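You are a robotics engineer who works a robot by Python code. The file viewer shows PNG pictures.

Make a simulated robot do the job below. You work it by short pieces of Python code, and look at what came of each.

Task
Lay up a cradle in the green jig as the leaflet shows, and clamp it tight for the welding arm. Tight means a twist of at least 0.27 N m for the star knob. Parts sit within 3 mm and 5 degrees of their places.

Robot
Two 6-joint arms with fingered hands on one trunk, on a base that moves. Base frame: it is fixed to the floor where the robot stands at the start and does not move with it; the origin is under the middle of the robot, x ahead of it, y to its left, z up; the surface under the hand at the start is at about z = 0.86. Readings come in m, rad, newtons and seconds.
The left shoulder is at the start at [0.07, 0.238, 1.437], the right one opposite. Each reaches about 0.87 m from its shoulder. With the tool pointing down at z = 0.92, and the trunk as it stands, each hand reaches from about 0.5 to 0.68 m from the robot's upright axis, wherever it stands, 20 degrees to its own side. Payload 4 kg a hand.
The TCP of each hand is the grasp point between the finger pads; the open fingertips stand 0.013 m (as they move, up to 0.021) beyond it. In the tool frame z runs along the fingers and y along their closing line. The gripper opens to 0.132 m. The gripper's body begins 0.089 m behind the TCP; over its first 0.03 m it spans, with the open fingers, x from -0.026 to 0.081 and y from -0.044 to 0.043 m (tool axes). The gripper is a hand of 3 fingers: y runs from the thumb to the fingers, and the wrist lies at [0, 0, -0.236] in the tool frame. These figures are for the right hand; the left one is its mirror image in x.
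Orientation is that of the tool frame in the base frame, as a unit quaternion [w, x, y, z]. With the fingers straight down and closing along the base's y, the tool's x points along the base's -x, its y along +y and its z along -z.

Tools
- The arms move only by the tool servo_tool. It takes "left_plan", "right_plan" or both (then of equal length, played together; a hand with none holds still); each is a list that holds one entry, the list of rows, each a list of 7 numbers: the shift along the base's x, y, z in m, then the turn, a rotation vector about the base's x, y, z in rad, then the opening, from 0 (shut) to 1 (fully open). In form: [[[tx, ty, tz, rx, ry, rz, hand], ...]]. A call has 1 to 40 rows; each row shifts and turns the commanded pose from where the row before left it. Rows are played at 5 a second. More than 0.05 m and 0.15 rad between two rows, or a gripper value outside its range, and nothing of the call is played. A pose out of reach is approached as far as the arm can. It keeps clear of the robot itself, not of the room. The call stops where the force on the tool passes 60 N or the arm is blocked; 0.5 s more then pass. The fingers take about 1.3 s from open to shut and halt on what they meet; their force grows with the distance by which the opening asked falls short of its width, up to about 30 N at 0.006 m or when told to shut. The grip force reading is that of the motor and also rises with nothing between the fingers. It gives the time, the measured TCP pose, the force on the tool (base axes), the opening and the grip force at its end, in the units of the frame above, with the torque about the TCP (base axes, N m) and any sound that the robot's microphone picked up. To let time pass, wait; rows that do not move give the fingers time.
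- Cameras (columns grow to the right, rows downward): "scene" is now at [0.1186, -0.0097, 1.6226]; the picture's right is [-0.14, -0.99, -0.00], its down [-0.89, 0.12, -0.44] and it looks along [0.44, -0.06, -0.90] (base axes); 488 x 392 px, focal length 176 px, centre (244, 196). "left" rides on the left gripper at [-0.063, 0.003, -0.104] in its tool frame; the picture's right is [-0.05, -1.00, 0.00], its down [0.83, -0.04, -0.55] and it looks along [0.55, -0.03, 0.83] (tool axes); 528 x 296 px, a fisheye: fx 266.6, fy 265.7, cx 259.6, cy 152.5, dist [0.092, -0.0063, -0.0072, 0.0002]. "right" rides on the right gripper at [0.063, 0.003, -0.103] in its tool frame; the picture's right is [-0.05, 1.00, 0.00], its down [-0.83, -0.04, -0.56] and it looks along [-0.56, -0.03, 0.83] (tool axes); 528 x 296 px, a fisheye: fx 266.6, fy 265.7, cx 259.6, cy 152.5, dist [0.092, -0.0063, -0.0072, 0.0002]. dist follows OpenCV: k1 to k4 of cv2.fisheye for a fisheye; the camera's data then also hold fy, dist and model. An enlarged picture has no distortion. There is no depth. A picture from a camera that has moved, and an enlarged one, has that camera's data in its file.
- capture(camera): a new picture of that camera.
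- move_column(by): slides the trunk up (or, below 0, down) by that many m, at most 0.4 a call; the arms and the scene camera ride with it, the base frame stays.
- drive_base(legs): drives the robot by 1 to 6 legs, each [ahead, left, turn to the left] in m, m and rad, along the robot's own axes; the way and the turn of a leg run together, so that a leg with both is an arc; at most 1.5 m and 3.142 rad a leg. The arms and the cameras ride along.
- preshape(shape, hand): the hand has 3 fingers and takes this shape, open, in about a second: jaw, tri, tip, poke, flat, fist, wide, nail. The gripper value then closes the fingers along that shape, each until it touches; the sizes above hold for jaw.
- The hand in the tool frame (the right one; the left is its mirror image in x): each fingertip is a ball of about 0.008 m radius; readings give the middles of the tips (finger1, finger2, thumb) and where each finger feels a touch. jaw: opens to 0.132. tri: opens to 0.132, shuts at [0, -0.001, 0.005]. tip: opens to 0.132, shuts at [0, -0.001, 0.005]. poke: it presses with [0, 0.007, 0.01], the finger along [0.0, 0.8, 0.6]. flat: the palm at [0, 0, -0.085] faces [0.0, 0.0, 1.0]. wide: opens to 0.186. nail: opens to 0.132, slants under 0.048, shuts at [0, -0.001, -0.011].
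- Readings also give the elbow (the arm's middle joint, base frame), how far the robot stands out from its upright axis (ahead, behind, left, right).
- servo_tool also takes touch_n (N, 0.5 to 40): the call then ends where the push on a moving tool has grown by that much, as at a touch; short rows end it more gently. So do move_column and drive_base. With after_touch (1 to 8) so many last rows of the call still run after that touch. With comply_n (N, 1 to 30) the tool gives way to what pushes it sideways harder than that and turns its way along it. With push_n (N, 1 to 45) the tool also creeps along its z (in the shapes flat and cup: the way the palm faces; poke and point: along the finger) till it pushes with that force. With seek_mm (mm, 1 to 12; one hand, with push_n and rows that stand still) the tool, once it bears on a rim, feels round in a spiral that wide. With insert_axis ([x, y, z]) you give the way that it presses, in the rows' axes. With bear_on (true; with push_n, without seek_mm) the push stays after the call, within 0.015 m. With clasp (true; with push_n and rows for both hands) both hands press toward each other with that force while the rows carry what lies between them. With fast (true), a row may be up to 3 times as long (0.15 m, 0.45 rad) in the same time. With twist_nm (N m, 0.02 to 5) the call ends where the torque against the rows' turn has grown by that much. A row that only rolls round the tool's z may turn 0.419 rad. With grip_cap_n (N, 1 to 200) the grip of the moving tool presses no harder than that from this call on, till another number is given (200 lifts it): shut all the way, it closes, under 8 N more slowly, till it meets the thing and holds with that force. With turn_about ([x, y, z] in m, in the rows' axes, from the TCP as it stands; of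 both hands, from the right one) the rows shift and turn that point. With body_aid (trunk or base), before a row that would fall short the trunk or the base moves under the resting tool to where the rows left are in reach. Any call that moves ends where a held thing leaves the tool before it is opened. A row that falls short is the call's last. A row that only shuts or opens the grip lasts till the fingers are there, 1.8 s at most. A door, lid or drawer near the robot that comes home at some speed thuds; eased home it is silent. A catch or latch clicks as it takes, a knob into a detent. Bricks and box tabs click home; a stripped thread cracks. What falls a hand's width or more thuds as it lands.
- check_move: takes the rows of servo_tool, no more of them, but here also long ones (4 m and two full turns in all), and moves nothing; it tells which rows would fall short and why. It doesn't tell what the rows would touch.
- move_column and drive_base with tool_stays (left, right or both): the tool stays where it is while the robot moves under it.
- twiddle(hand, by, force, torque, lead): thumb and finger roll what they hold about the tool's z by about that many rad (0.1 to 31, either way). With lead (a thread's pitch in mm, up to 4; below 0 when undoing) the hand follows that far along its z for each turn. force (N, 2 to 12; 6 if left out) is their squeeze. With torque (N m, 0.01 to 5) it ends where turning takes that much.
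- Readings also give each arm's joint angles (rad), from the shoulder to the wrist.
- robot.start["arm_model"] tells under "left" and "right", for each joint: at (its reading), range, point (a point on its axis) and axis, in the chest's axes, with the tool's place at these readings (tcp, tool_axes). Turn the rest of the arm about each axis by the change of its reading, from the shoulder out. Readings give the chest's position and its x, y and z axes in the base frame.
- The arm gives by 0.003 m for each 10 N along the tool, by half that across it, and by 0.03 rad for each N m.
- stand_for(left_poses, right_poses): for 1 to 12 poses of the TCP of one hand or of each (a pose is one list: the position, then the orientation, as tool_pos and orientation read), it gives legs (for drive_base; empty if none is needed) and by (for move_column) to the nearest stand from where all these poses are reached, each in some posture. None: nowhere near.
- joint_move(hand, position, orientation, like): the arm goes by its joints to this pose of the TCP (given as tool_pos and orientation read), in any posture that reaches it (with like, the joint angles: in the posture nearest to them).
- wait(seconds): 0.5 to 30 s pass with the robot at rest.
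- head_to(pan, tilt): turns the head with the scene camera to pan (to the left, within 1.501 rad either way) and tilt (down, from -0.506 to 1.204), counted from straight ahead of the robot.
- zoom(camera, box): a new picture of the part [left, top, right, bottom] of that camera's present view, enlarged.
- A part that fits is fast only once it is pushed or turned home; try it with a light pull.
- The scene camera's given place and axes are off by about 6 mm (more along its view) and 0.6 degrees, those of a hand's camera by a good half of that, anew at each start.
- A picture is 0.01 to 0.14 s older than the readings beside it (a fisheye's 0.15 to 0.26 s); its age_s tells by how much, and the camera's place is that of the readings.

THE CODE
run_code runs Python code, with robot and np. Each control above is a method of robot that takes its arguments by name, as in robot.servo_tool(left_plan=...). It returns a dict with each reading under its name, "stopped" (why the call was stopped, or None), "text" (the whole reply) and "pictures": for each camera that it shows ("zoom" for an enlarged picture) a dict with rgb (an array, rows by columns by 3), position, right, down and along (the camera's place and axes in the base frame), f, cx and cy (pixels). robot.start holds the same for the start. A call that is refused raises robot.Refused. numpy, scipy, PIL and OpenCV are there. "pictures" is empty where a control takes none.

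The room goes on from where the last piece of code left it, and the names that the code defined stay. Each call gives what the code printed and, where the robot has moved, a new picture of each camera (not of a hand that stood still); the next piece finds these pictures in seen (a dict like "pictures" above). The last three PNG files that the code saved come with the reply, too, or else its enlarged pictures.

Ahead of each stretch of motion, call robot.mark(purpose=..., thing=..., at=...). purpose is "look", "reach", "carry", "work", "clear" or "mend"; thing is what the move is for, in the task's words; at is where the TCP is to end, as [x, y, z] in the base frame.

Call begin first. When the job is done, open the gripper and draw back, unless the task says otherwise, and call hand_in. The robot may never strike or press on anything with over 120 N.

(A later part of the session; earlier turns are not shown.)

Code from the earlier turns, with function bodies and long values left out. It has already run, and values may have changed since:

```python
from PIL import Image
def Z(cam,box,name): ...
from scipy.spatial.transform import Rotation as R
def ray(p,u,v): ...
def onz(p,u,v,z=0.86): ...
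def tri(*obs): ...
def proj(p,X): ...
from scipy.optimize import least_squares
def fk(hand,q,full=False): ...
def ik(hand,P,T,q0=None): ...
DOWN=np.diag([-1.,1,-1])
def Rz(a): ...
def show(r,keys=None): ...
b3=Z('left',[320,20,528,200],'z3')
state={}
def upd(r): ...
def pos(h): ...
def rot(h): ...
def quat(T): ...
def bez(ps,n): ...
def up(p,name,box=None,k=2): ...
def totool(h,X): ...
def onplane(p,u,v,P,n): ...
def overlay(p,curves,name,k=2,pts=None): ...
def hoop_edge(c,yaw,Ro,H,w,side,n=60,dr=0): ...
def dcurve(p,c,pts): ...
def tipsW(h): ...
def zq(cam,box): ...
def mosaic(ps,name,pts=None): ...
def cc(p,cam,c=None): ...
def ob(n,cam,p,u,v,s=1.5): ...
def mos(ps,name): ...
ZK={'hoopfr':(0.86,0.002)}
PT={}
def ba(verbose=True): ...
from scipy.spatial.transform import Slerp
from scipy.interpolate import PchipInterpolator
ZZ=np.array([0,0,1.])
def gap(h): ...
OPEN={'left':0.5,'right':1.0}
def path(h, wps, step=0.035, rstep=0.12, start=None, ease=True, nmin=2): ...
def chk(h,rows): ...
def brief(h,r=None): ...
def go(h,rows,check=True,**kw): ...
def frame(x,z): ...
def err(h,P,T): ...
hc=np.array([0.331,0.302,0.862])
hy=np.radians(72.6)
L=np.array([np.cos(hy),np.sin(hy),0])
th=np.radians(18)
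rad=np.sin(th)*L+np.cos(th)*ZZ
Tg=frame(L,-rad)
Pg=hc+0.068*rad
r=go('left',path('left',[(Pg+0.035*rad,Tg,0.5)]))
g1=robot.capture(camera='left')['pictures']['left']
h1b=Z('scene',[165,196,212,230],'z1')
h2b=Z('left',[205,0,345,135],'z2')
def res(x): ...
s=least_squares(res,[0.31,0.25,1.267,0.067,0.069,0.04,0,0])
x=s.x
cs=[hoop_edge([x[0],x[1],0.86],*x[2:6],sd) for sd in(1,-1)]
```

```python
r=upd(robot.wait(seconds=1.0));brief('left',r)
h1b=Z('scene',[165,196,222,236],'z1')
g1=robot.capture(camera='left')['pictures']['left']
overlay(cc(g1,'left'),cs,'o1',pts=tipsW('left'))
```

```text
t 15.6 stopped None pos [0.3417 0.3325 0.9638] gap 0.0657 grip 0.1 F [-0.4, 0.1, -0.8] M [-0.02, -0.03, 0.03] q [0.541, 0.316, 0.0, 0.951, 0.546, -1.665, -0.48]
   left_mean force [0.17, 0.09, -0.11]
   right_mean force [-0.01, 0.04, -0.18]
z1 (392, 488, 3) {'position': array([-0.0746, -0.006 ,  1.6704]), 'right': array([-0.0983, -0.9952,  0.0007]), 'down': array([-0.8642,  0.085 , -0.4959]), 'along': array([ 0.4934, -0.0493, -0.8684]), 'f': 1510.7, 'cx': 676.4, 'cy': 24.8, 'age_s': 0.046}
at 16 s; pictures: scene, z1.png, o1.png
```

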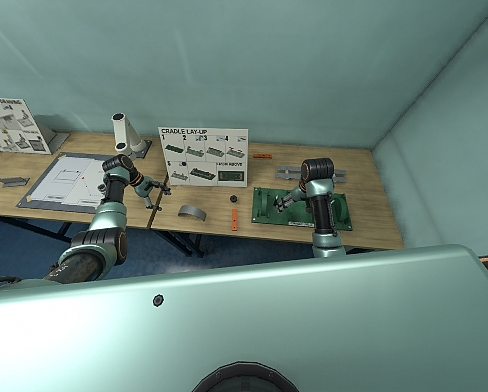

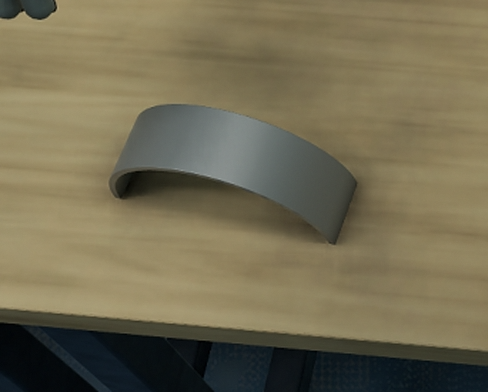

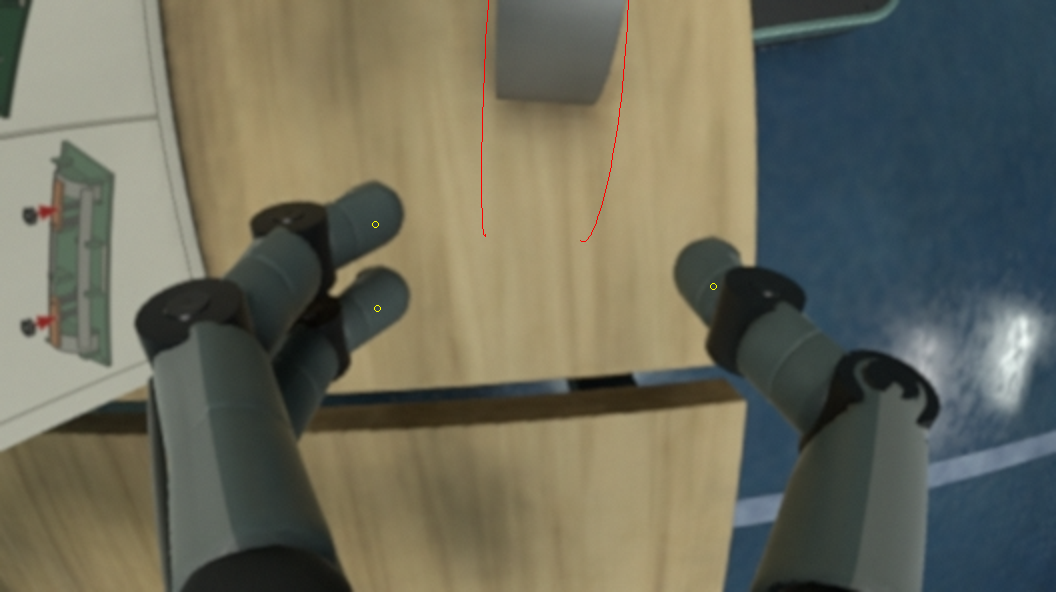

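```python
def res(x):
    c=[x[0],x[1],0.86];yaw,Ro,H,w=x[2:6];out=[]
    N=hoop_edge(c,yaw,Ro,H,w,1);Fa=hoop_edge(c,yaw,Ro,H,w,-1)
    A,B=cc(h1b,'scene'),cc(g1,'left');sh=np.r_[x[6:8],0]
    out+=list(dcurve(A,N+sh,[(109,185),(118,172),(145,167),(200,175),(260,197),(310,225)])/2.2)
    out+=list(dcurve(A,Fa+sh,[(148,108),(180,104),(240,114),(300,140),(345,171)])/2.2)
    out+=list((proj(A,N[0]+sh)[0]-[335,244])/2.2)+list((proj(A,Fa[0]+sh)[0]-[357,184])/2.2)+list((proj(A,N[-1]+sh)[0]-[118,198])/2.2)
    out+=list((proj(B,Fa[-1])[0]-[248.5,49])/1)+list((proj(B,N[-1])[0]-[298,51.5])/1)
    out+=list(dcurve(B,N,[(312,0)]))+list(dcurve(B,Fa,[(248.5,0)]))
    out+=list(x[6:8]/0.003)+[(w-0.04)/0.0005]
    return np.array(out)
s=least_squares(res,[0.30,0.22,1.267,0.067,0.069,0.04,0,0]);print(s.x,np.degrees(s.x[2]),np.round(s.fun,1))
```

```text
[ 0.3013  0.2188  1.2476  0.0672  0.0671  0.0399 -0.0024  0.0034] 71.48125484158955 [-0.6 -0.1 -0.3 -0.3  0.5  0.9 -0.5 -0.2 -0.4  0.6  0.7 -0.7  0.7 -0.3 -0.2 -0.6 -0.3 -0.1 -0.5 -1.   0.5 -1.1  0.  -0.8  1.1 -0.2]
at 16 s; pictures: none, as the robot has not moved
```

```python
hc=np.array([0.3013,0.219,0.86]);hy=np.radians(71.6);L=np.array([np.cos(hy),np.sin(hy),0])
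rad=np.sin(th)*L+np.cos(th)*ZZ
Tg=frame(L,-rad);Pg=hc+0.068*rad
robot.mark(purpose="reach",thing="first hoop",at=list(Pg))
r=go('left',path('left',[(Pg+0.03*rad,Tg,0.5),(Pg+0.004*rad,Tg,0.45)],step=0.025));err('left',Pg,Tg)
g1=robot.capture(camera='left')['pictures']['left']
cs=[hoop_edge(hc,hy,0.067,0.067,0.04,sd) for sd in(1,-1)]
overlay(cc(g1,'left'),cs,'o1',pts=tipsW('left'))
h1b=Z('scene',[165,186,222,226],'z1')
```

```text
t 17.3 stopped None pos [0.3076 0.2389 0.9243] gap 0.0588 grip 0.1 F [-0.9, -0.9, -0.2] M [0.02, -0.04, 0.02] q [0.374, 0.15, 0.0, 1.143, 0.431, -1.637, -0.384]
err [-0.0003 -0.     -0.0004] [ 0.0005  0.0007 -0.0013]
z1 (392, 488, 3) {'position': array([-0.0747, -0.0064,  1.6704]), 'right': array([-0.0983, -0.9952,  0.0004]), 'down': array([-0.8642,  0.0851, -0.4959]), 'along': array([ 0.4935, -0.0491, -0.8684]), 'f': 1510.7, 'cx': 676.4, 'cy': 110.4, 'age_s': 0.048}
at 17 s; pictures: scene, left, o1.png, z1.png
```

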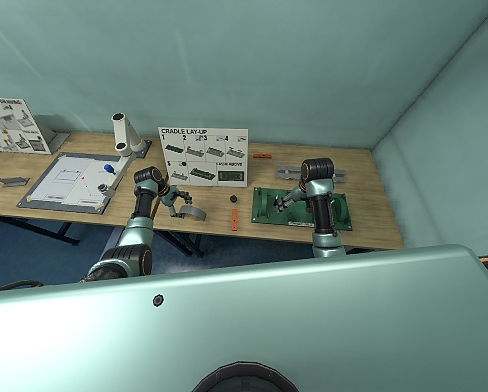

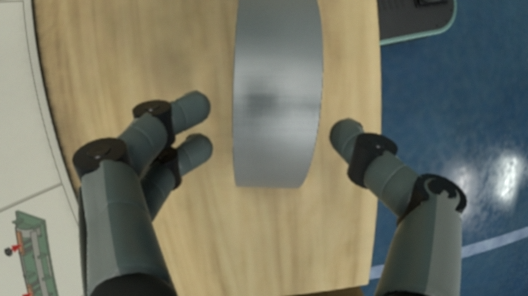

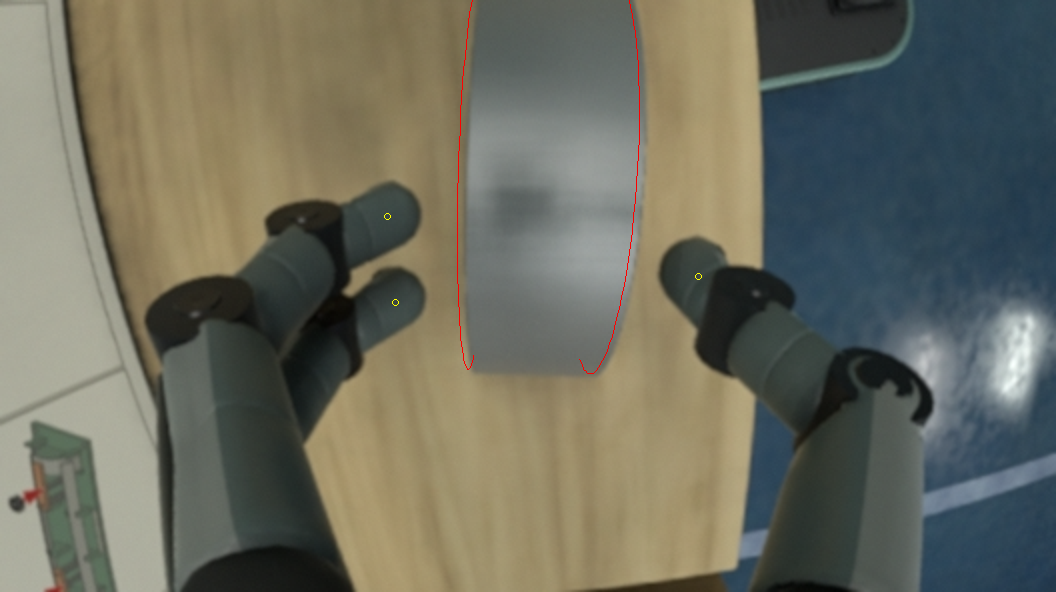

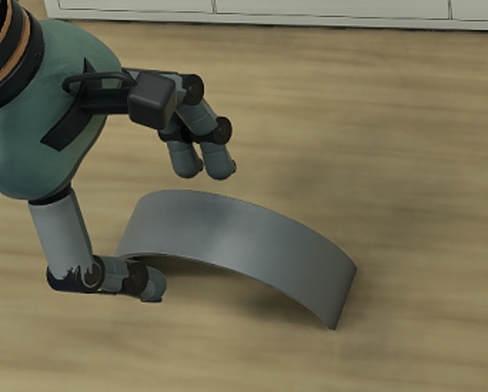

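```python
d=-0.0018*Tg[:,1]-0.0005*rad
r=go('left',[list(d)+[0,0,0,0.38],[0,0,0,0,0,0,0.22]],check=False)
print(state['left_fingertips']);err('left',Pg,Tg)
g2=robot.capture(camera='left')['pictures']['left']
```

```text
t 18.4 stopped None pos [0.3066 0.2406 0.9243] gap 0.0377 grip 29.8 F [0.3, 0.7, 0.2] M [-0.02, 0.02, 0.01] q [0.368, 0.152, 0.0, 1.148, 0.431, -1.637, -0.382]
   left_touch [[-0.0118, 0.0206, 0.0033], [0.0114, 0.0206, 0.0046], [-0.0003, -0.0192, 0.0032]]
[[-0.0125, 0.0256, 0.0037], [0.0113, 0.026, 0.0047], [-0.0001, -0.025, 0.003]]
err [-0.0013  0.0017 -0.0004] [ 0.0003 -0.0019  0.0008]
at 18 s; pictures: scene, left
```

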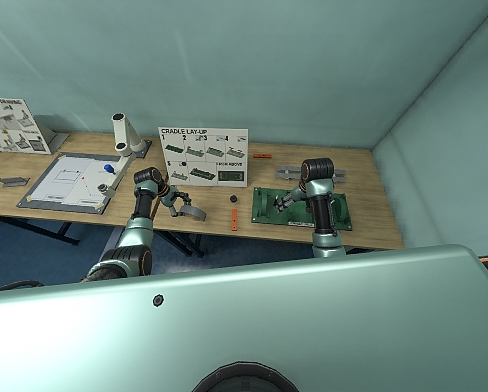

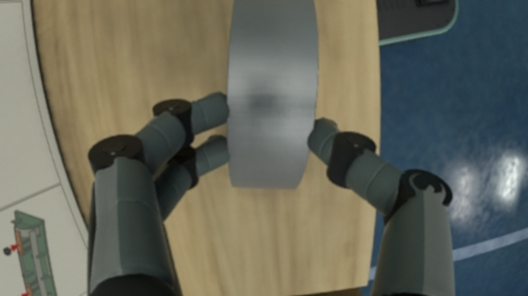

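```python
def base(): return np.array(state['robot x, y, heading'])
def leg_to(x,y,h):
    b=base();d=Rz(-b[2])[:2,:2]@(np.array([x,y])-b[:2]);t=h-b[2]
    v=Rz(-t/2)[:2,:2]@d/np.sinc(t/2/np.pi)
    return [float(v[0]),float(v[1]),float(t)]
def rel2w(p,b=None):
    b=base() if b is None else b
    return Rz(b[2])@np.array(p)+np.array([b[0],b[1],0])
JC=np.array([0.2845,-0.3214,0]);JY=np.radians(-10.7);U=Rz(JY)[:,0];V=Rz(JY)[:,1]
def J(u,v,z): return JC+u*U+v*V+z*ZZ
def toJ(X): return Rz(-JY)@(np.array(X)-JC)
# hoop frame in the tool
W=np.cross(ZZ,L)
hc2=hc+W*((pos('left')+0.0007*rot('left')[:,1]-hc)@W)
Hc_t=totool('left',hc2);HR_t=rot('left').T@np.array([L,W,ZZ]).T
print(Hc_t,HR_t)
b=base();back=-Rz(b[2])[:,0]
Tc=frame(back,-(np.sin(th)*back+np.cos(th)*ZZ));Pc=rel2w([0.43,0.187,1.02])
robot.mark(purpose="carry",thing="first hoop to the left former",at=list(J(-0.021,0.187,0.937)))
r=go('left',path('left',[(pos('left')+[0,0,0.025],None,None),(Pc,Tc,None)],rstep=0.14))
st=J(-0.45,0,0);lg=leg_to(st[0],st[1],JY);print(lg)
r=upd(robot.drive_base(legs=[lg]));brief('left',r);print(base(),toJ(pos('left')))
```

```text
[-0.0013  0.0006  0.068 ] [[ 0.9513  0.0002 -0.3082]
 [ 0.0008 -1.      0.0017]
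 [-0.3082 -0.0019 -0.9513]]
left hand would fall short: row 15, 16 (row 15: the arm would meet the robot's body; short by 0.004 m and 0.035 rad; no clear posture reaches the last pose from here; it does with the base -0.1 m ahead and 0.0 to the left; it does with the tool turned by [-0.244, 0.0, -0.087] rad about the base axes; with body_aid the robot looks for a place from which the rows are in reach)
left fingertips at the last pose, as now bent (base frame): [[0.244, 0.212, 1.02], [0.222, 0.213, 1.013], [0.232, 0.161, 1.018]]
Traceback (most recent call last):
  File "code32", line 21, in <module>
    r=go('left',path('left',[(pos('left')+[0,0,0.025],None,None),(Pc,Tc,None)],rstep=0.14))
  File "code25", line 37, in go
    if check and not chk(h,rows): raise Exception('out of reach')
                                  ^^^^^^^^^^^^^^^^^^^^^^^^^^^^^^^
Exception: out of reach
at 18 s; pictures: scene
```

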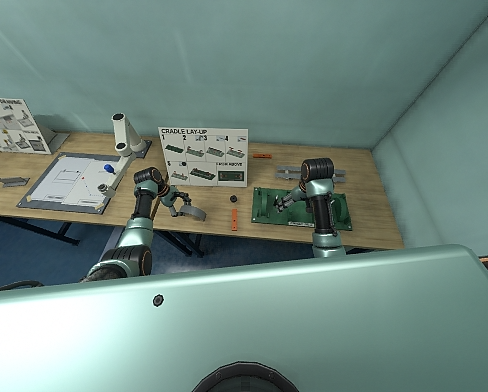

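```python
def reach(h,wps):
    P,T=pos(h),rot(h);rows=[]
    for p,t in wps:
        rv=R.from_matrix(t@T.T).as_rotvec();d=np.array(p)-P
        rows+=[list(d/3)+list(rv/3)+[OPEN[h]]]*3;P,T=np.array(p),t
    c=robot.check_move(**{h+'_plan':[rows]})['text']
    return 'ok' if 'every row is in reach' in c else c.split('\n')[0][:170]
for y in (0.187,0.25):
  for x in (0.46,0.49,0.52,0.55,0.58,0.61):
    print(x,y,reach('left',[(rel2w([x,y,1.02]),Tc),(rel2w([x,y,0.935]),Tc)]))
```

```text
0.46 0.187 left hand would fall short: row 3, 4, 5 (row 3: the arm would meet the robot's body; short by 0.005 m and 0.087 rad; another posture of the arm reaches the last pose; wit
0.49 0.187 left hand would fall short: row 4 (row 4: the arm would meet the robot's body; short by 0.024 m and 0.035 rad; another posture of the arm reaches the last pose; with body
0.52 0.187 ok
0.55 0.187 ok
0.58 0.187 ok
0.61 0.187 ok
0.46 0.25 ok
0.49 0.25 ok
0.52 0.25 ok
0.55 0.25 ok
0.58 0.25 ok
0.61 0.25 ok
at 18 s; pictures: scene
```

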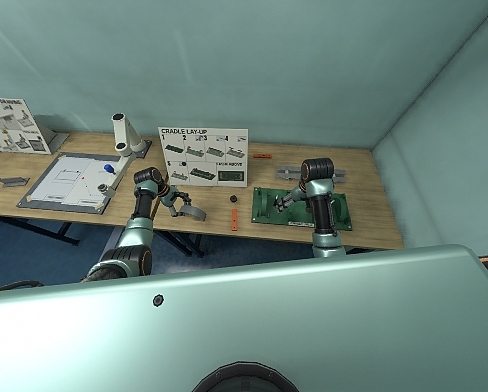

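```python
Pc=rel2w([0.535,0.19,1.02])
r=go('left',path('left',[(pos('left')+[0,0,0.025],None,None),(Pc,Tc,None)],rstep=0.14))
st=J(-0.56,0,0);lg=leg_to(st[0],st[1],JY);print(lg)
r=upd(robot.drive_base(legs=[lg]));brief('left',r);print(base(),toJ(pos('left')))
```

```text
t 19.9 stopped stopped in row 6 (left hand): the held thing left the tool; the commanded pose is now the measured one pos [0.3097 0.2386 0.9764] gap 0.0283 grip 0.0 F [-0.1, -0.6, 0.2] M [-0.01, 0.01, 0.01] q [0.269, 0.187, 0.0, 1.454, 0.492, -1.707, 0.073]
   stopped in row 6 (left hand) the held thing left the tool; the commanded pose is now the measured one
[-0.04601559488234109, -0.2243025081374516, -0.18375022996339324]
t 26.2 stopped None pos [ 0.275  -0.078   0.9781] gap 0.0288 grip 0.0 F [0.3, -0.4, 0.4] M [0.03, 0.01, 0.0] q [0.269, 0.187, 0.0, 1.456, 0.492, -1.707, 0.072]
[-0.2649 -0.2188 -0.187 ] [-0.0545  0.2374  0.9781]
at 27 s; pictures: scene, right, left
```

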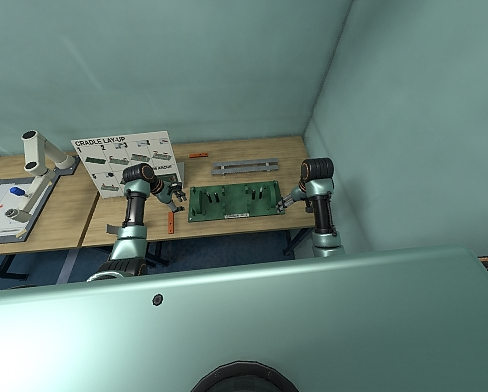

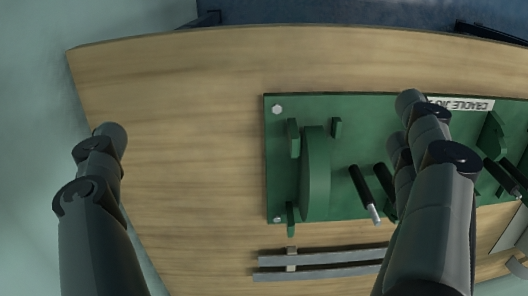

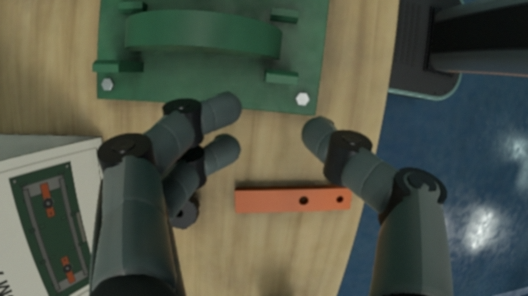

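```python
OPEN['left']=0.22
S5=dict(seen)
z=Z('scene',[80,195,160,255],'z1')
z=Z('scene',[180,150,300,235],'z2')
z=Z('left',[200,200,400,296],'z3')
```

```text
z1 (392, 488, 3) {'position': array([-0.1444, -0.2475,  1.6705]), 'right': array([-0.2781, -0.9606,  0.0005]), 'down': array([-0.8341,  0.2412, -0.4961]), 'along': array([ 0.4764, -0.1383, -0.8683]), 'f': 1076.3, 'cx': 1000.4, 'cy': 19.1, 'age_s': 0.038}
z2 (392, 488, 3) {'position': array([-0.1444, -0.2475,  1.6705]), 'right': array([-0.2781, -0.9606,  0.0005]), 'down': array([-0.8341,  0.2412, -0.4961]), 'along': array([ 0.4764, -0.1383, -0.8683]), 'f': 717.6, 'cx': 260.3, 'cy': 210.2, 'age_s': 0.038}
z3 (528, 528, 3) {'position': array([ 0.2745, -0.1074,  1.0966]), 'right': array([-0.9962,  0.0856,  0.0155]), 'down': array([0.0866, 0.957 , 0.2771]), 'along': array([ 0.0088,  0.2773, -0.9607]), 'f': 615.2, 'cx': 149.9, 'cy': 14.2, 'age_s': 0.207}
at 28 s; pictures: z1.png, z2.png, z3.png
```

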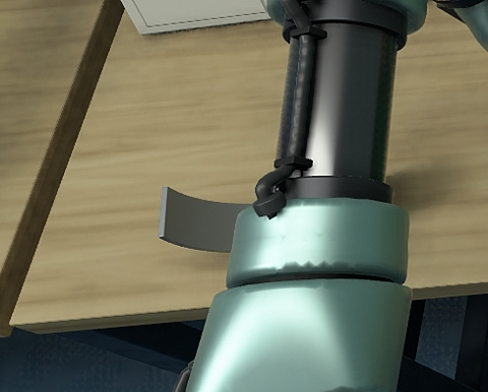

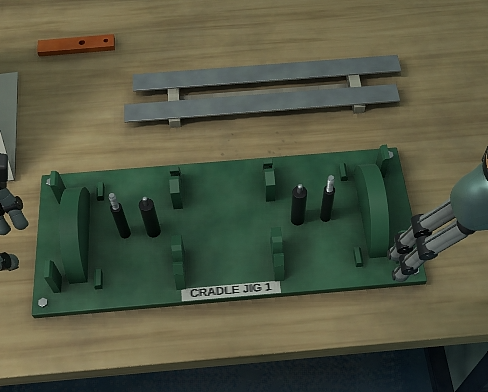

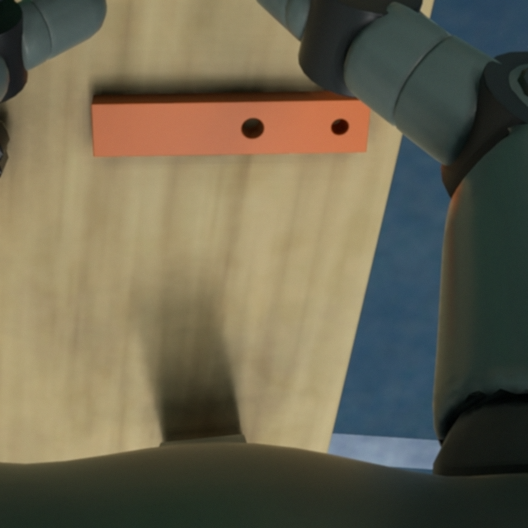

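```python
sA=zq('scene',[184,178,240,226]);sB=zq('scene',[232,174,290,222])
rA=zq('right',[255,85,395,235]);lA=zq('left',[85,0,335,125]);rB=zq('right',[455,90,528,220]);rC=zq('right',[240,225,400,296])
mos([sA,sB],'m1');mos([rA,lA],'m2');mos([rB,rC],'m3')
```

```text
at 28 s; pictures: m1.png, m2.png, m3.png
```

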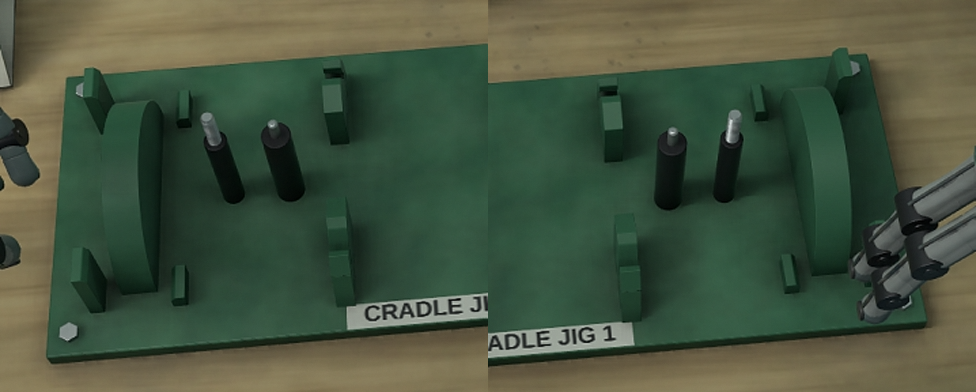

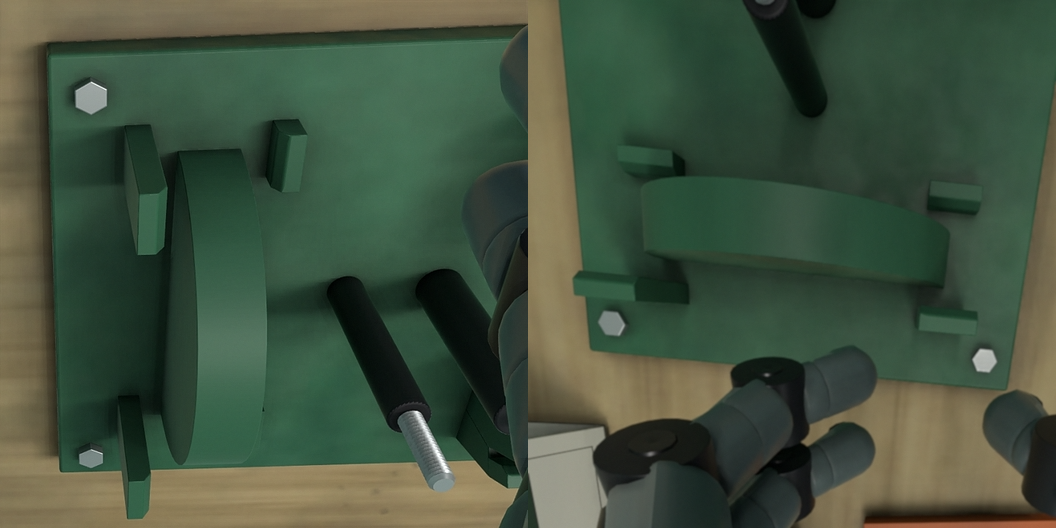

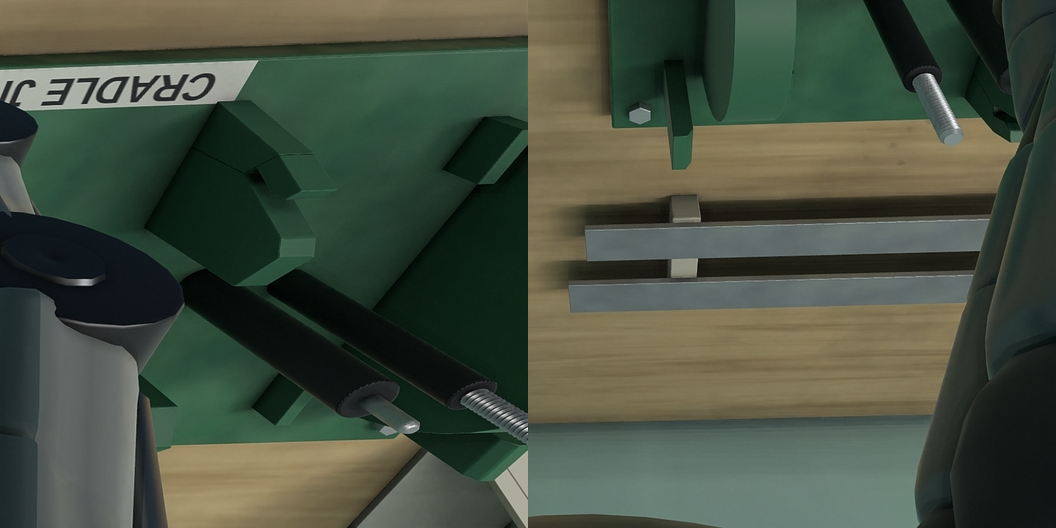

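```python
for a_ in [('boltNL','scene',sA,68.5,331),('studLtop','scene',sA,207,116.5),('pinLtop','scene',sA,272.5,123),
 ('studRtop','scene',sB,247,113),('pinRtop','scene',sB,184.5,131),('boltFR','scene',sB,365,68),
 ('boltNR','right',rA,91,98),('boltFR','right',rA,91,457),('studRtop','right',rA,442,483),
 ('boltFL','left',lA,84,323),('boltNL','left',lA,457,360),('pinLtop','right',rB,413,427),
 ('boltFR','left',b3,489,296),('pinRtop','left',b3,386,375),('holeB1','left',z,253,128),('holeB2','left',z,340,127)]: ob(*a_)
ZK.clear()
ba()
JC=(PT['boltNL']+PT['boltFL']+PT['boltNR']+PT['boltFR'])/4;JC[2]=0
vv=PT['boltNL']+PT['boltFL']-PT['boltNR']-PT['boltFR'];JY=np.arctan2(vv[1],vv[0])-np.pi/2;U=Rz(JY)[:,0];V=Rz(JY)[:,1]
print(JC,np.degrees(JY))
for n in PT: print(n,toJ(PT[n]))
hz=zq('scene',[98,215,138,245]);mos([hz],'m1')
```

```text
{'left': array([-0.0055,  0.0022, -0.0034, -0.003 , -0.0046,  0.0027]), 'right': array([ 0.0011,  0.0025,  0.0002, -0.0002,  0.0031, -0.0081]), 'scene': array([ 0.0002,  0.0052, -0.0071,  0.0056, -0.0057, -0.0002])} cost 17.805470754817527 181
barF_nl [ 0.5314 -0.2499  0.8795]
barN_nl [ 0.4807 -0.2276  0.8793]
boltFL [ 0.4122 -0.116   0.877 ]
boltFR [ 0.3267 -0.559   0.8778]
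boltNL [ 0.2431 -0.084   0.8774]
boltNR [ 0.1587 -0.5266  0.8774]
holeA1 [ 0.6502 -0.1931  0.8709]
holeA2 [ 0.6444 -0.2284  0.8708]
holeB1 [0.2454 0.0127 0.8713]
holeB2 [0.2096 0.0155 0.8713]
hoopfr [0.3283 0.2334 0.8609]
knob1 [0.3637 0.0084 0.8837]
pinLtop [ 0.3027 -0.2304  0.9541]
pinRtop [ 0.2685 -0.4108  0.9539]
studLsh [ 0.3094 -0.1956  0.9403]
studLtop [ 0.3081 -0.1956  0.9688]
studRtop [ 0.2619 -0.4461  0.9669]
big studRtop right (194, 374) [-0.309   2.9942]
[ 0.2851 -0.3214  0.    ] -10.861300223867183
barF_nl [0.2283 0.1167 0.8795]
barN_nl [0.1744 0.1289 0.8793]
boltFL [0.0861 0.2257 0.877 ]
boltNL [-0.0861  0.2252  0.8774]
boltNR [-0.0855 -0.2254  0.8774]
holeA1 [0.3344 0.1948 0.8709]
holeA2 [0.3353 0.159  0.8708]
holeB1 [-0.102   0.3206  0.8713]
holeB2 [-0.1377  0.3167  0.8713]
hoopfr [-0.0622  0.5531  0.8609]
knob1 [0.015  0.3387 0.8837]
pinLtop [0.0001 0.0927 0.9541]
studLsh [0.0001 0.1282 0.9403]
studLtop [-0.0012  0.1279  0.9688]
studRtop [ 0.0007 -0.1268  0.9669]
boltFR [ 0.0855 -0.2255  0.8778]
pinRtop [ 0.0005 -0.0909  0.9539]
at 28 s; pictures: m1.png
```

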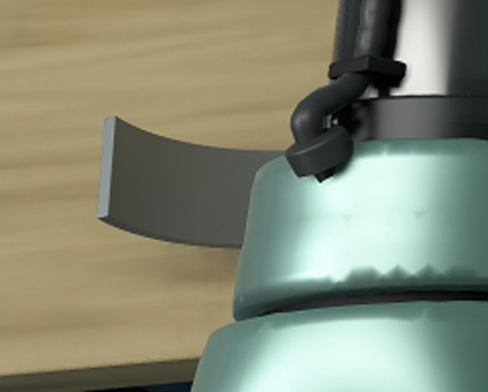

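```python
e1=onz(cc(hz,'scene'),110,117,0.927);e2=onz(cc(hz,'scene'),102,218,0.927)
e3=onz(cc(z,'left'),162,442,0.927);e4=onz(cc(z,'left'),243,436,0.927)
print(e1,e2,np.linalg.norm(e1-e2));print(e3,e4,np.linalg.norm(e3-e4))
m1=(e1+e2)/2;m2=(e3+e4)/2;uc=(m1+m2)/2;uy=np.arctan2(*(m1-m2)[[1,0]]);print(uc,np.linalg.norm(m1-m2),np.degrees(uy))
Lu=np.array([np.cos(uy),np.sin(uy),0])
Tu=frame(np.cross(Lu,-ZZ),-ZZ);print(Tu)
print(reach('left',[(uc+[0,0,0.07],Tu),(uc+[0,0,-0.01],Tu)]))
def w2rel(X): b=base();return Rz(-b[2])@(np.array(X)-[b[0],b[1],0])
print(w2rel(uc),w2rel(pos('right')))
```

```text
[0.2981 0.2707 0.927 ] [0.2576 0.2697 0.927 ] 0.04043421939560097
[0.2929 0.1078 0.927 ] [0.263  0.1081 0.927 ] 0.029898671871765498
[0.2779 0.1891 0.927 ] 0.1622754237580835 90.0217745363678
[[-1.     -0.0004 -0.    ]
 [-0.0004  1.     -0.    ]
 [ 0.      0.     -1.    ]]
ok
[0.4575 0.5017 0.927 ] [ 0.4142 -0.2446  1.0314]
at 28 s; pictures: scene
```

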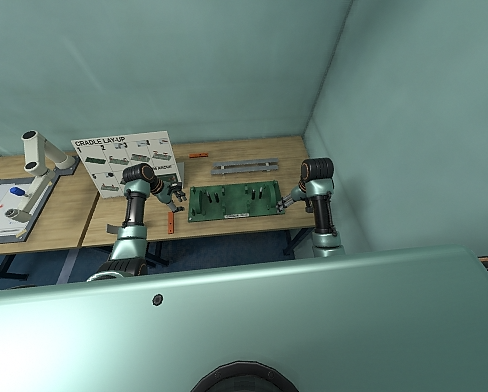

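```python
def go(h,rows,check=True,allow=False,**kw):
    if check and not chk(h,rows): raise Exception('out of reach')
    r=upd(robot.servo_tool(**{h+'_plan':[rows]},**kw));OPEN[h]=rows[-1][6];brief(h,r)
    if r['stopped'] and not allow: raise Exception('stopped')
    return r
def Rx(a): return R.from_euler('x',a).as_matrix()
def Ry(a): return R.from_euler('y',a).as_matrix()
uc=np.array([0.278,0.205,0.927]);uy=np.radians(88.6);Lu=np.array([np.cos(uy),np.sin(uy),0]);Tu=frame(np.cross(Lu,-ZZ),-ZZ)
B=Rz(base()[2]);th2=np.radians(25)
for (x,z_,tl) in [(0.52,1.08,78),(0.52,1.13,78),(0.56,1.10,78),(0.48,1.10,78),(0.52,1.10,70),(0.52,1.10,85)]:
    tl=np.radians(tl);tr=np.pi-th2-tl
    TL=B@Rx(-tl)@DOWN;TR=B@Rx(tr)@Rz(-np.pi/2)@DOWN
    PL=rel2w([x,0.035,z_]);ring=PL-0.003*TL[:,2];PR=ring-0.064*TR[:,2]
    print(x,z_,np.degrees(tl),'L',reach('left',[(uc+[0,0,0.07],Tu),(PL,TL)]))
    print('   R',reach('right',[(PR-0.05*TR[:,2],TR),(PR,TR)]))
radR=np.cos(th2)*ZZ-np.sin(th2)*U;TRp=frame(-U,-radR);PRp=J(0,-0.187,0.872)+0.064*radR
print(reach('right',[(PRp+[0,0,0.09],TRp),(PRp,TRp)]))
```

```text
0.52 1.08 78.0 L ok
   R right hand would fall short: row 1, 2, 3, 4, 5, 6 (row 1: joint 5 at its end (1 is at the shoulder); short by 0.07 m and 0.646 rad; another posture of the arm reaches the
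0.52 1.13 78.0 L ok
   R right hand would fall short: row 1, 2, 3, 4, 5, 6 (row 1: joint 5 at its end (1 is at the shoulder); short by 0.079 m and 0.646 rad; another posture of the arm reaches th
0.56 1.1 78.0 L ok
   R right hand would fall short: row 1, 2, 3, 4, 5, 6 (row 1: joint 5 at its end (1 is at the shoulder); short by 0.081 m and 0.646 rad; another posture of the arm reaches th
0.48 1.1 78.0 L ok
   R right hand would fall short: row 1, 2, 3, 4, 5, 6 (row 1: joint 5 at its end (1 is at the shoulder); short by 0.069 m and 0.646 rad; another posture of the arm reaches th
0.52 1.1 70.0 L ok
   R right hand would fall short: row 1, 2, 3, 4, 5, 6 (row 1: joint 5 at its end (1 is at the shoulder); short by 0.071 m and 0.663 rad; another posture of the arm reaches th
0.52 1.1 85.0 L ok
   R right hand would fall short: row 1, 2, 3, 4, 5, 6 (row 1: joint 5 at its end (1 is at the shoulder); short by 0.076 m and 0.628 rad; another posture of the arm reaches th
right hand would fall short: row 3 (row 3: the arm would meet the robot's body; short by 0.018 m and 0.052 rad; another posture of the arm reaches the last pose; with bod
at 28 s; pictures: scene
```

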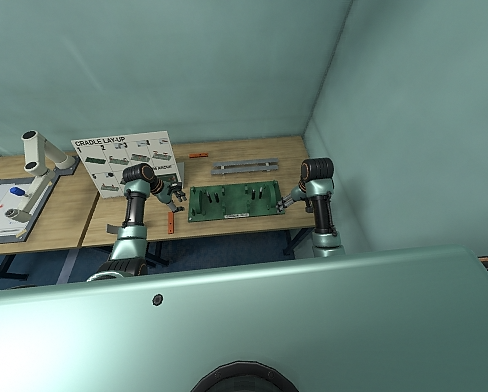

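```python
def interp_T(yaw,roll,pitch=0): return B@Ry(pitch)@Rx(roll)@Rz(yaw)@DOWN
tl=np.radians(78);tr=np.pi-th2-tl
TL=B@Rx(-tl)@DOWN;TR=B@Rx(tr)@Rz(-np.pi/2)@DOWN
PL=rel2w([0.53,0.035,1.10]);ring=PL-0.003*TL[:,2];PR=ring-0.064*TR[:,2]
wps=[(rel2w([0.49,-0.19,1.03]),interp_T(-np.pi/4,tr*0.4),0.8),(PR-0.05*TR[:,2],TR,0.5)]
rows=path('right',wps);print(len(rows),chk('right',rows))
for du in (0,0.02,0.04):
  for dv in (0,-0.03):
    o=du*U+dv*V
    print(du,dv,reach('right',[(wps[0][0],wps[0][1]),(PR,TR),(PRp+[0,0,0.09]+o,TRp),(PRp+o,TRp)]))
```

```text
19 True
0 0 right hand would fall short: row 9, 10 (row 9: the arm would meet the robot's body; short by 0.017 m and 0.192 rad; another posture of the arm reaches the last pose; with
0 -0.03 ok
0.02 0 right hand would fall short: row 9 (row 9: the arm would meet the robot's body; short by 0.009 m and 0.105 rad; another posture of the arm reaches the last pose; with bod
0.02 -0.03 ok
0.04 0 ok
0.04 -0.03 ok
at 28 s; pictures: scene
```

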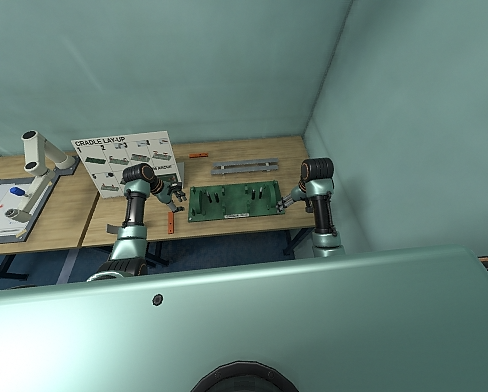

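```python
robot.mark(purpose="mend",thing="fallen first hoop: pick it up by its ends",at=list(uc))
r=upd(robot.preshape(shape='wide',hand='left'));brief('left',r);OPEN['left']=1.0
print(state['left_fingertips'])
r=go('left',path('left',[(uc+[0,0,0.05],Tu,0.88)]));print(state['left_fingertips']);err('left',uc+[0,0,0.05],Tu)
hz=Z('scene',[98,200,158,250],'z1')
```

```text
t 28.6 stopped None pos [ 0.276  -0.0766  0.9774] gap 0.1478 grip 0.2 F [-0.1, -0.2, 0.0] M [-0.01, 0.01, 0.01] q [0.269, 0.187, 0.0, 1.456, 0.492, -1.707, 0.072]
[[-0.0116, 0.1003, -0.0111], [0.0113, 0.099, -0.0106], [0.0, -0.0959, -0.0091]]
t 33.7 stopped None pos [0.2782 0.2051 0.9772] gap 0.1653 grip 0.0 F [-0.1, 0.0, 0.3] M [0.02, 0.0, -0.01] q [0.187, 0.698, 0.0, 1.307, 0.686, -1.55, 1.567]
[[-0.012, 0.0901, -0.0053], [0.0118, 0.0902, -0.0057], [-0.0001, -0.0914, -0.0067]]
err [0.0002 0.0001 0.0002] [-0.002  -0.002   0.0044]
z1 (392, 488, 3) {'position': array([-0.1444, -0.2465,  1.6705]), 'right': array([-0.278 , -0.9606,  0.001 ]), 'down': array([-0.8341,  0.2409, -0.4963]), 'along': array([ 0.4765, -0.1388, -0.8682]), 'f': 1383.4, 'cx': 1153.4, 'cy': -31.4, 'age_s': 0.019}
at 34 s; pictures: scene, left, z1.png
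```

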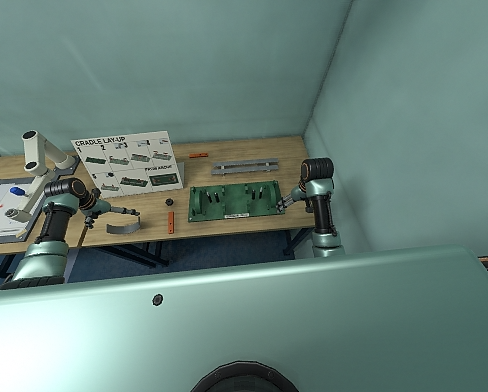

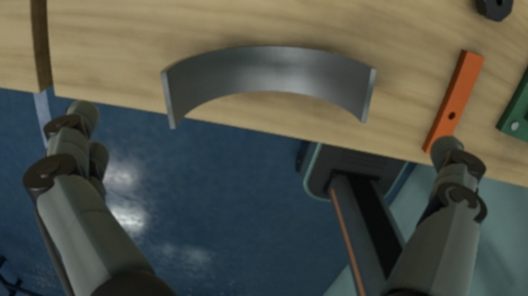

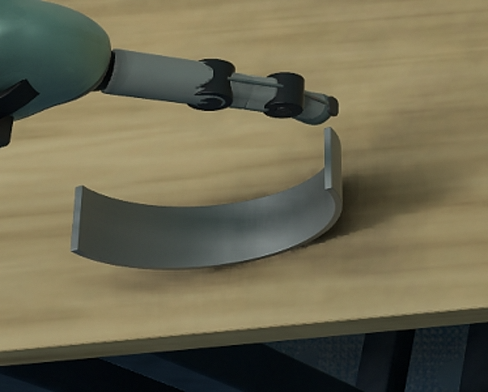

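```python
u1=zq('left',[140,50,210,140]);u2=zq('left',[335,50,405,140]);mos([u1,u2],'m1')
lp=seen['left']
for n,a_,b_ in [('Lfar',(79,186),(164,71)),('Lnear',(74,250),(172,128)),('Rfar',(328,128),(374,69.5)),('Rnear',(328,189),(363,122))]:
    print(n,tri((cc(hz,'scene'),*a_),(cc(lp,'left'),*b_)),onz(cc(lp,'left'),*b_,0.927))
```

```text
Lfar (array([0.2946, 0.2676, 0.9311]), [0.0007714386275288932, 0.0007714386275288836]) [0.2937 0.2683 0.927 ]
Lnear (array([0.2551, 0.2673, 0.9307]), [0.0002689039724292409, 0.0002689039724289707]) [0.2532 0.2684 0.927 ]
Rfar (array([0.2977, 0.136 , 0.9229]), [0.0003178613115502999, 0.0003178613115502934]) [0.299  0.1377 0.927 ]
Rnear (array([0.2587, 0.1355, 0.9222]), [0.0008367473558513146, 0.0008367473558513419]) [0.2616 0.1371 0.927 ]
at 34 s; pictures: m1.png
```

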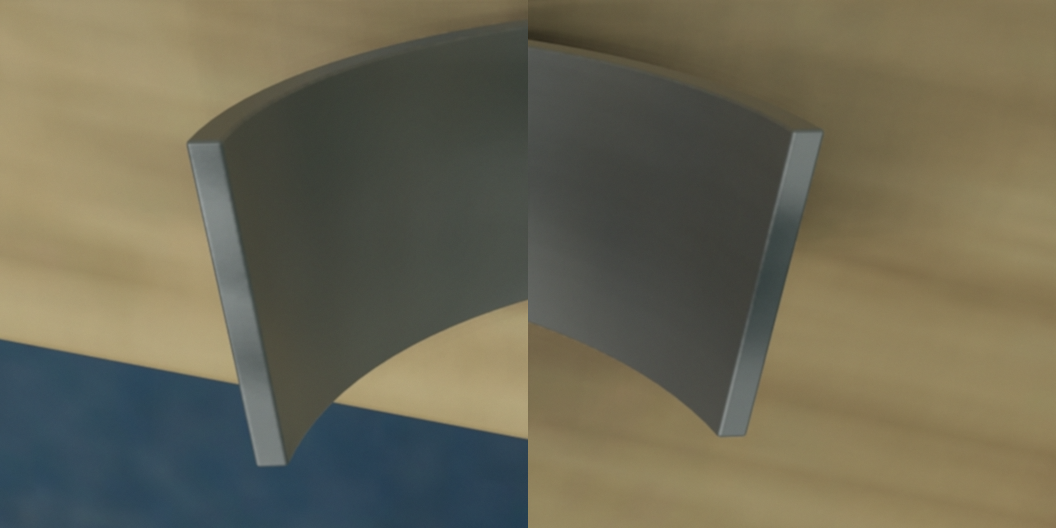

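```python
uc=np.array([0.2765,0.2016,0.9268]);Lu=np.array([-0.0034,0.1317,0.0083]);Lu/=np.linalg.norm(Lu)
zt=-(ZZ-Lu*(Lu@ZZ));zt/=np.linalg.norm(zt);Tu=frame(np.cross(Lu,zt),zt);Pu=uc+0.008*zt
rows=path('left',[(Pu,Tu,0.85)],step=0.025)+[[0,0,0,0,0,0,0.62]]
r=go('left',rows);print(state['left_fingertips']);err('left',Pu,Tu)
```

```text
t 36.2 stopped None pos [0.2771 0.2011 0.9205] gap 0.1279 grip 30.1 F [0.3, 0.8, 3.0] M [0.01, 0.01, 0.01] q [0.222, 0.572, 0.0, 1.154, 0.492, -1.442, 1.562]
   left_touch [[-0.0127, 0.0683, -0.0068], [0.0111, 0.0694, -0.0071], [-0.0002, -0.068, -0.0074]]
[[-0.0117, 0.0751, 0.0037], [0.0115, 0.0746, 0.0046], [0.0003, -0.0744, 0.0039]]
err [ 0.0006 -0.001   0.0017] [ 0.0051  0.0034 -0.0037]
at 36 s; pictures: scene, left
```

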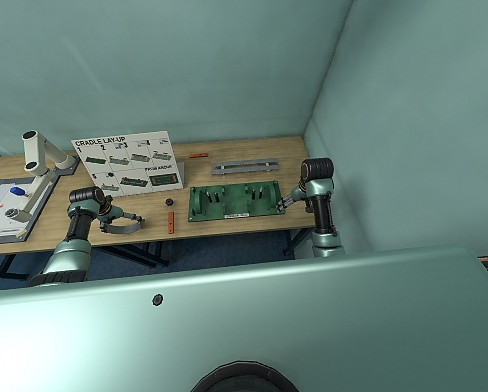

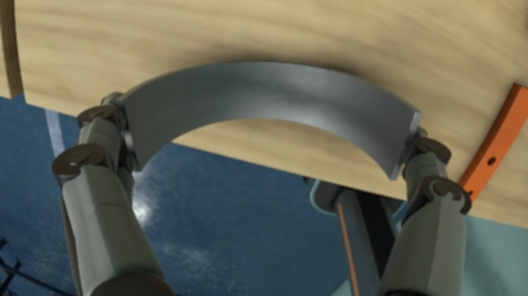

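```python
robot.mark(purpose="mend",thing="first hoop: turn it over into the right hand",at=list(PL))
r=go('left',path('left',[(pos('left')+[0,0,0.05],None,None)],step=0.015))
lp2=robot.capture(camera='left')['pictures']['left']
```

```text
t 37.6 stopped None pos [0.2767 0.2031 0.9682] gap 0.1269 grip 30.1 F [-0.8, -0.3, -2.1] M [-0.01, -0.01, 0.03] q [0.187, 0.648, 0.0, 1.321, 0.567, -1.564, 1.627]
   left_touch [[-0.0125, 0.0681, -0.0067], [0.0121, 0.0693, -0.0066], [0.0004, -0.067, -0.0062]]
at 38 s; pictures: scene, left
```

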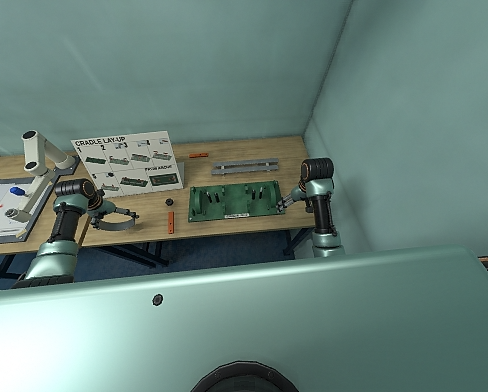

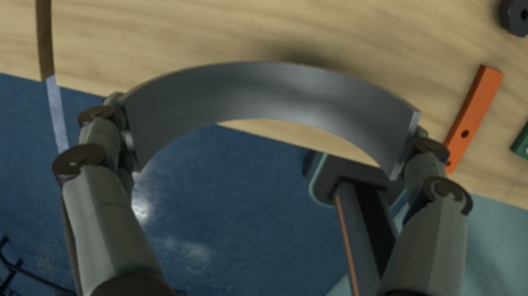

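```python
def path_n(h,wps,n,**kw): return path(h,wps,nmin=n,**kw)
def go2(rl,rr,allow=False,check=True,**kw):
    n=max(len(rl),len(rr))
    rl=rl+[[0]*6+[rl[-1][6]]]*(n-len(rl));rr=rr+[[0]*6+[rr[-1][6]]]*(n-len(rr))
    if check:
        c=robot.check_move(left_plan=[rl],right_plan=[rr])['text']
        if 'every row is in reach' not in c: print(c);raise Exception('reach')
    r=upd(robot.servo_tool(left_plan=[rl],right_plan=[rr],**kw));OPEN['left']=rl[-1][6];OPEN['right']=rr[-1][6]
    brief('left');brief('right',r)
    if r['stopped'] and not allow: raise Exception('stopped')
    return r
ring=PL-0.0065*TL[:,2];PR=ring-0.064*TR[:,2]
wl=[(rel2w([0.49,0.33,1.06]),B@Rx(-tl*0.35)@DOWN,None),(PL,TL,None)]
wr=[(rel2w([0.49,-0.19,1.04]),interp_T(-np.pi/4,tr*0.4),0.8),(PR-0.045*TR[:,2],TR,0.5)]
n=max(len(path('left',wl)),len(path('right',wr)));print(n)
r=go2(path_n('left',wl,n),path_n('right',wr,n))
err('left',PL,TL);err('right',PR-0.045*TR[:,2],TR)
hs=Z('scene',[195,165,285,235],'z1')
```

```text
19
t 42.6 stopped None pos [ 0.26   -0.2852  1.1005] gap 0.1267 grip 30.0 F [-0.6, -0.2, -2.0] M [0.11, -0.03, 0.01] q [0.361, 0.052, 0.0, 1.178, 1.41, -1.588, 1.532]
t 42.6 stopped None pos [ 0.2416 -0.382   1.1271] gap 0.0657 grip 0.1 F [-0.5, -0.2, -0.4] M [-0.03, -0.01, -0.01] q [0.347, 0.14, 0.0, 1.286, 1.473, -1.62, 0.056]
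   left_touch [[-0.0125, 0.0692, -0.007], [0.0105, 0.0688, -0.0071], [0.0005, -0.0671, -0.0052]]
err [-0.0024 -0.0023  0.0005] [ 0.0012 -0.0003 -0.001 ]
err [-0.0022 -0.0009  0.0012] [-0.0033  0.0022  0.0004]
z1 (392, 488, 3) {'position': array([-0.1432, -0.2482,  1.6703]), 'right': array([-0.2781, -0.9606,  0.0002]), 'down': array([-0.8344,  0.2414, -0.4954]), 'along': array([ 0.4758, -0.138 , -0.8687]), 'f': 956.8, 'cx': 265.7, 'cy': 174.3, 'age_s': 0.031}
at 43 s; pictures: scene, right, left, z1.png
```

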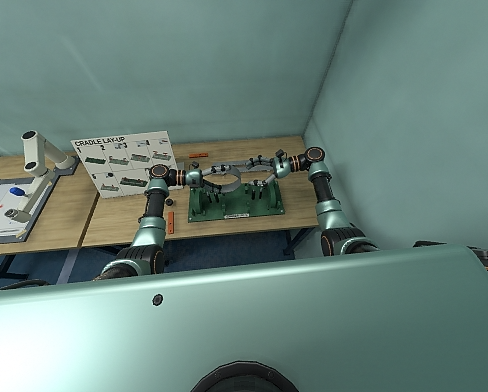

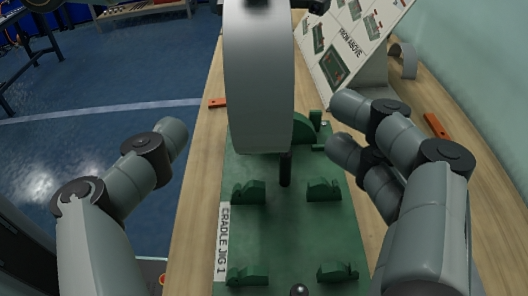

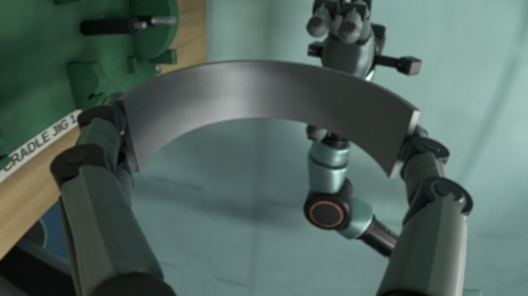

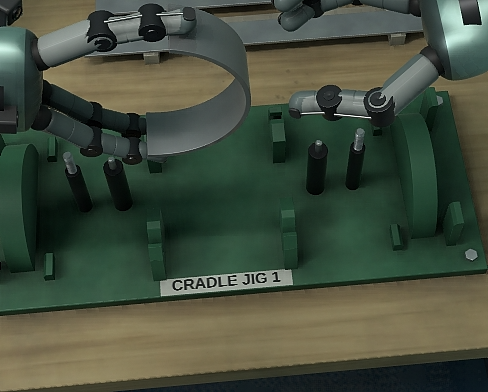

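```python
S6=dict(seen)
w1=Z('right',[365,15,455,105],'z1')
w2=Z('right',[215,165,365,296],'z2')
def ring_edges(c,Lx,A,Ro=0.068,w=0.04,n=60):
    Wd=np.cross(A,Lx);a=np.linspace(-np.pi/2,np.pi/2,n)
    return [np.array(c)+Ro*(np.outer(np.sin(a),Lx)+np.outer(np.cos(a),A))+s*w/2*Wd for s in(1,-1)]
Tl=rot('left');rc=pos('left')+Tl@np.array([0,0.0007,-0.0062])
cs=ring_edges(rc,Tl[:,1],Tl[:,2])
def ov(p,curves,k=2,pts=None):
    overlay(p,curves,'tmp',k,pts);return np.array(Image.open('tmp.png'))
import os
A1=ov(cc(S6['right'],'right'),cs,pts=tipsW('right'));A2=ov(cc(S6['left'],'left'),cs+ring_edges(rc,Tl[:,1],Tl[:,2],0.064),pts=tipsW('left'));os.remove('tmp.png')
Image.fromarray(np.vstack([A1,A2])).save('o1.png')
```

```text
z1 (528, 528, 3) {'position': array([ 0.23  , -0.4673,  1.2115]), 'right': array([ 0.9792, -0.1962, -0.0524]), 'down': array([-0.1786, -0.7092, -0.682 ]), 'along': array([ 0.0966,  0.6772, -0.7294]), 'f': 1037.6, 'cx': -430.2, 'cy': 699.2, 'age_s': 0.195}
z2 (528, 528, 3) {'position': array([ 0.23  , -0.4673,  1.2115]), 'right': array([ 0.9792, -0.1962, -0.0524]), 'down': array([-0.1786, -0.7092, -0.682 ]), 'along': array([ 0.0966,  0.6772, -0.7294]), 'f': 842.7, 'cx': 152.9, 'cy': -12.3, 'age_s': 0.195}
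at 43 s; pictures: z1.png, z2.png, o1.png
```

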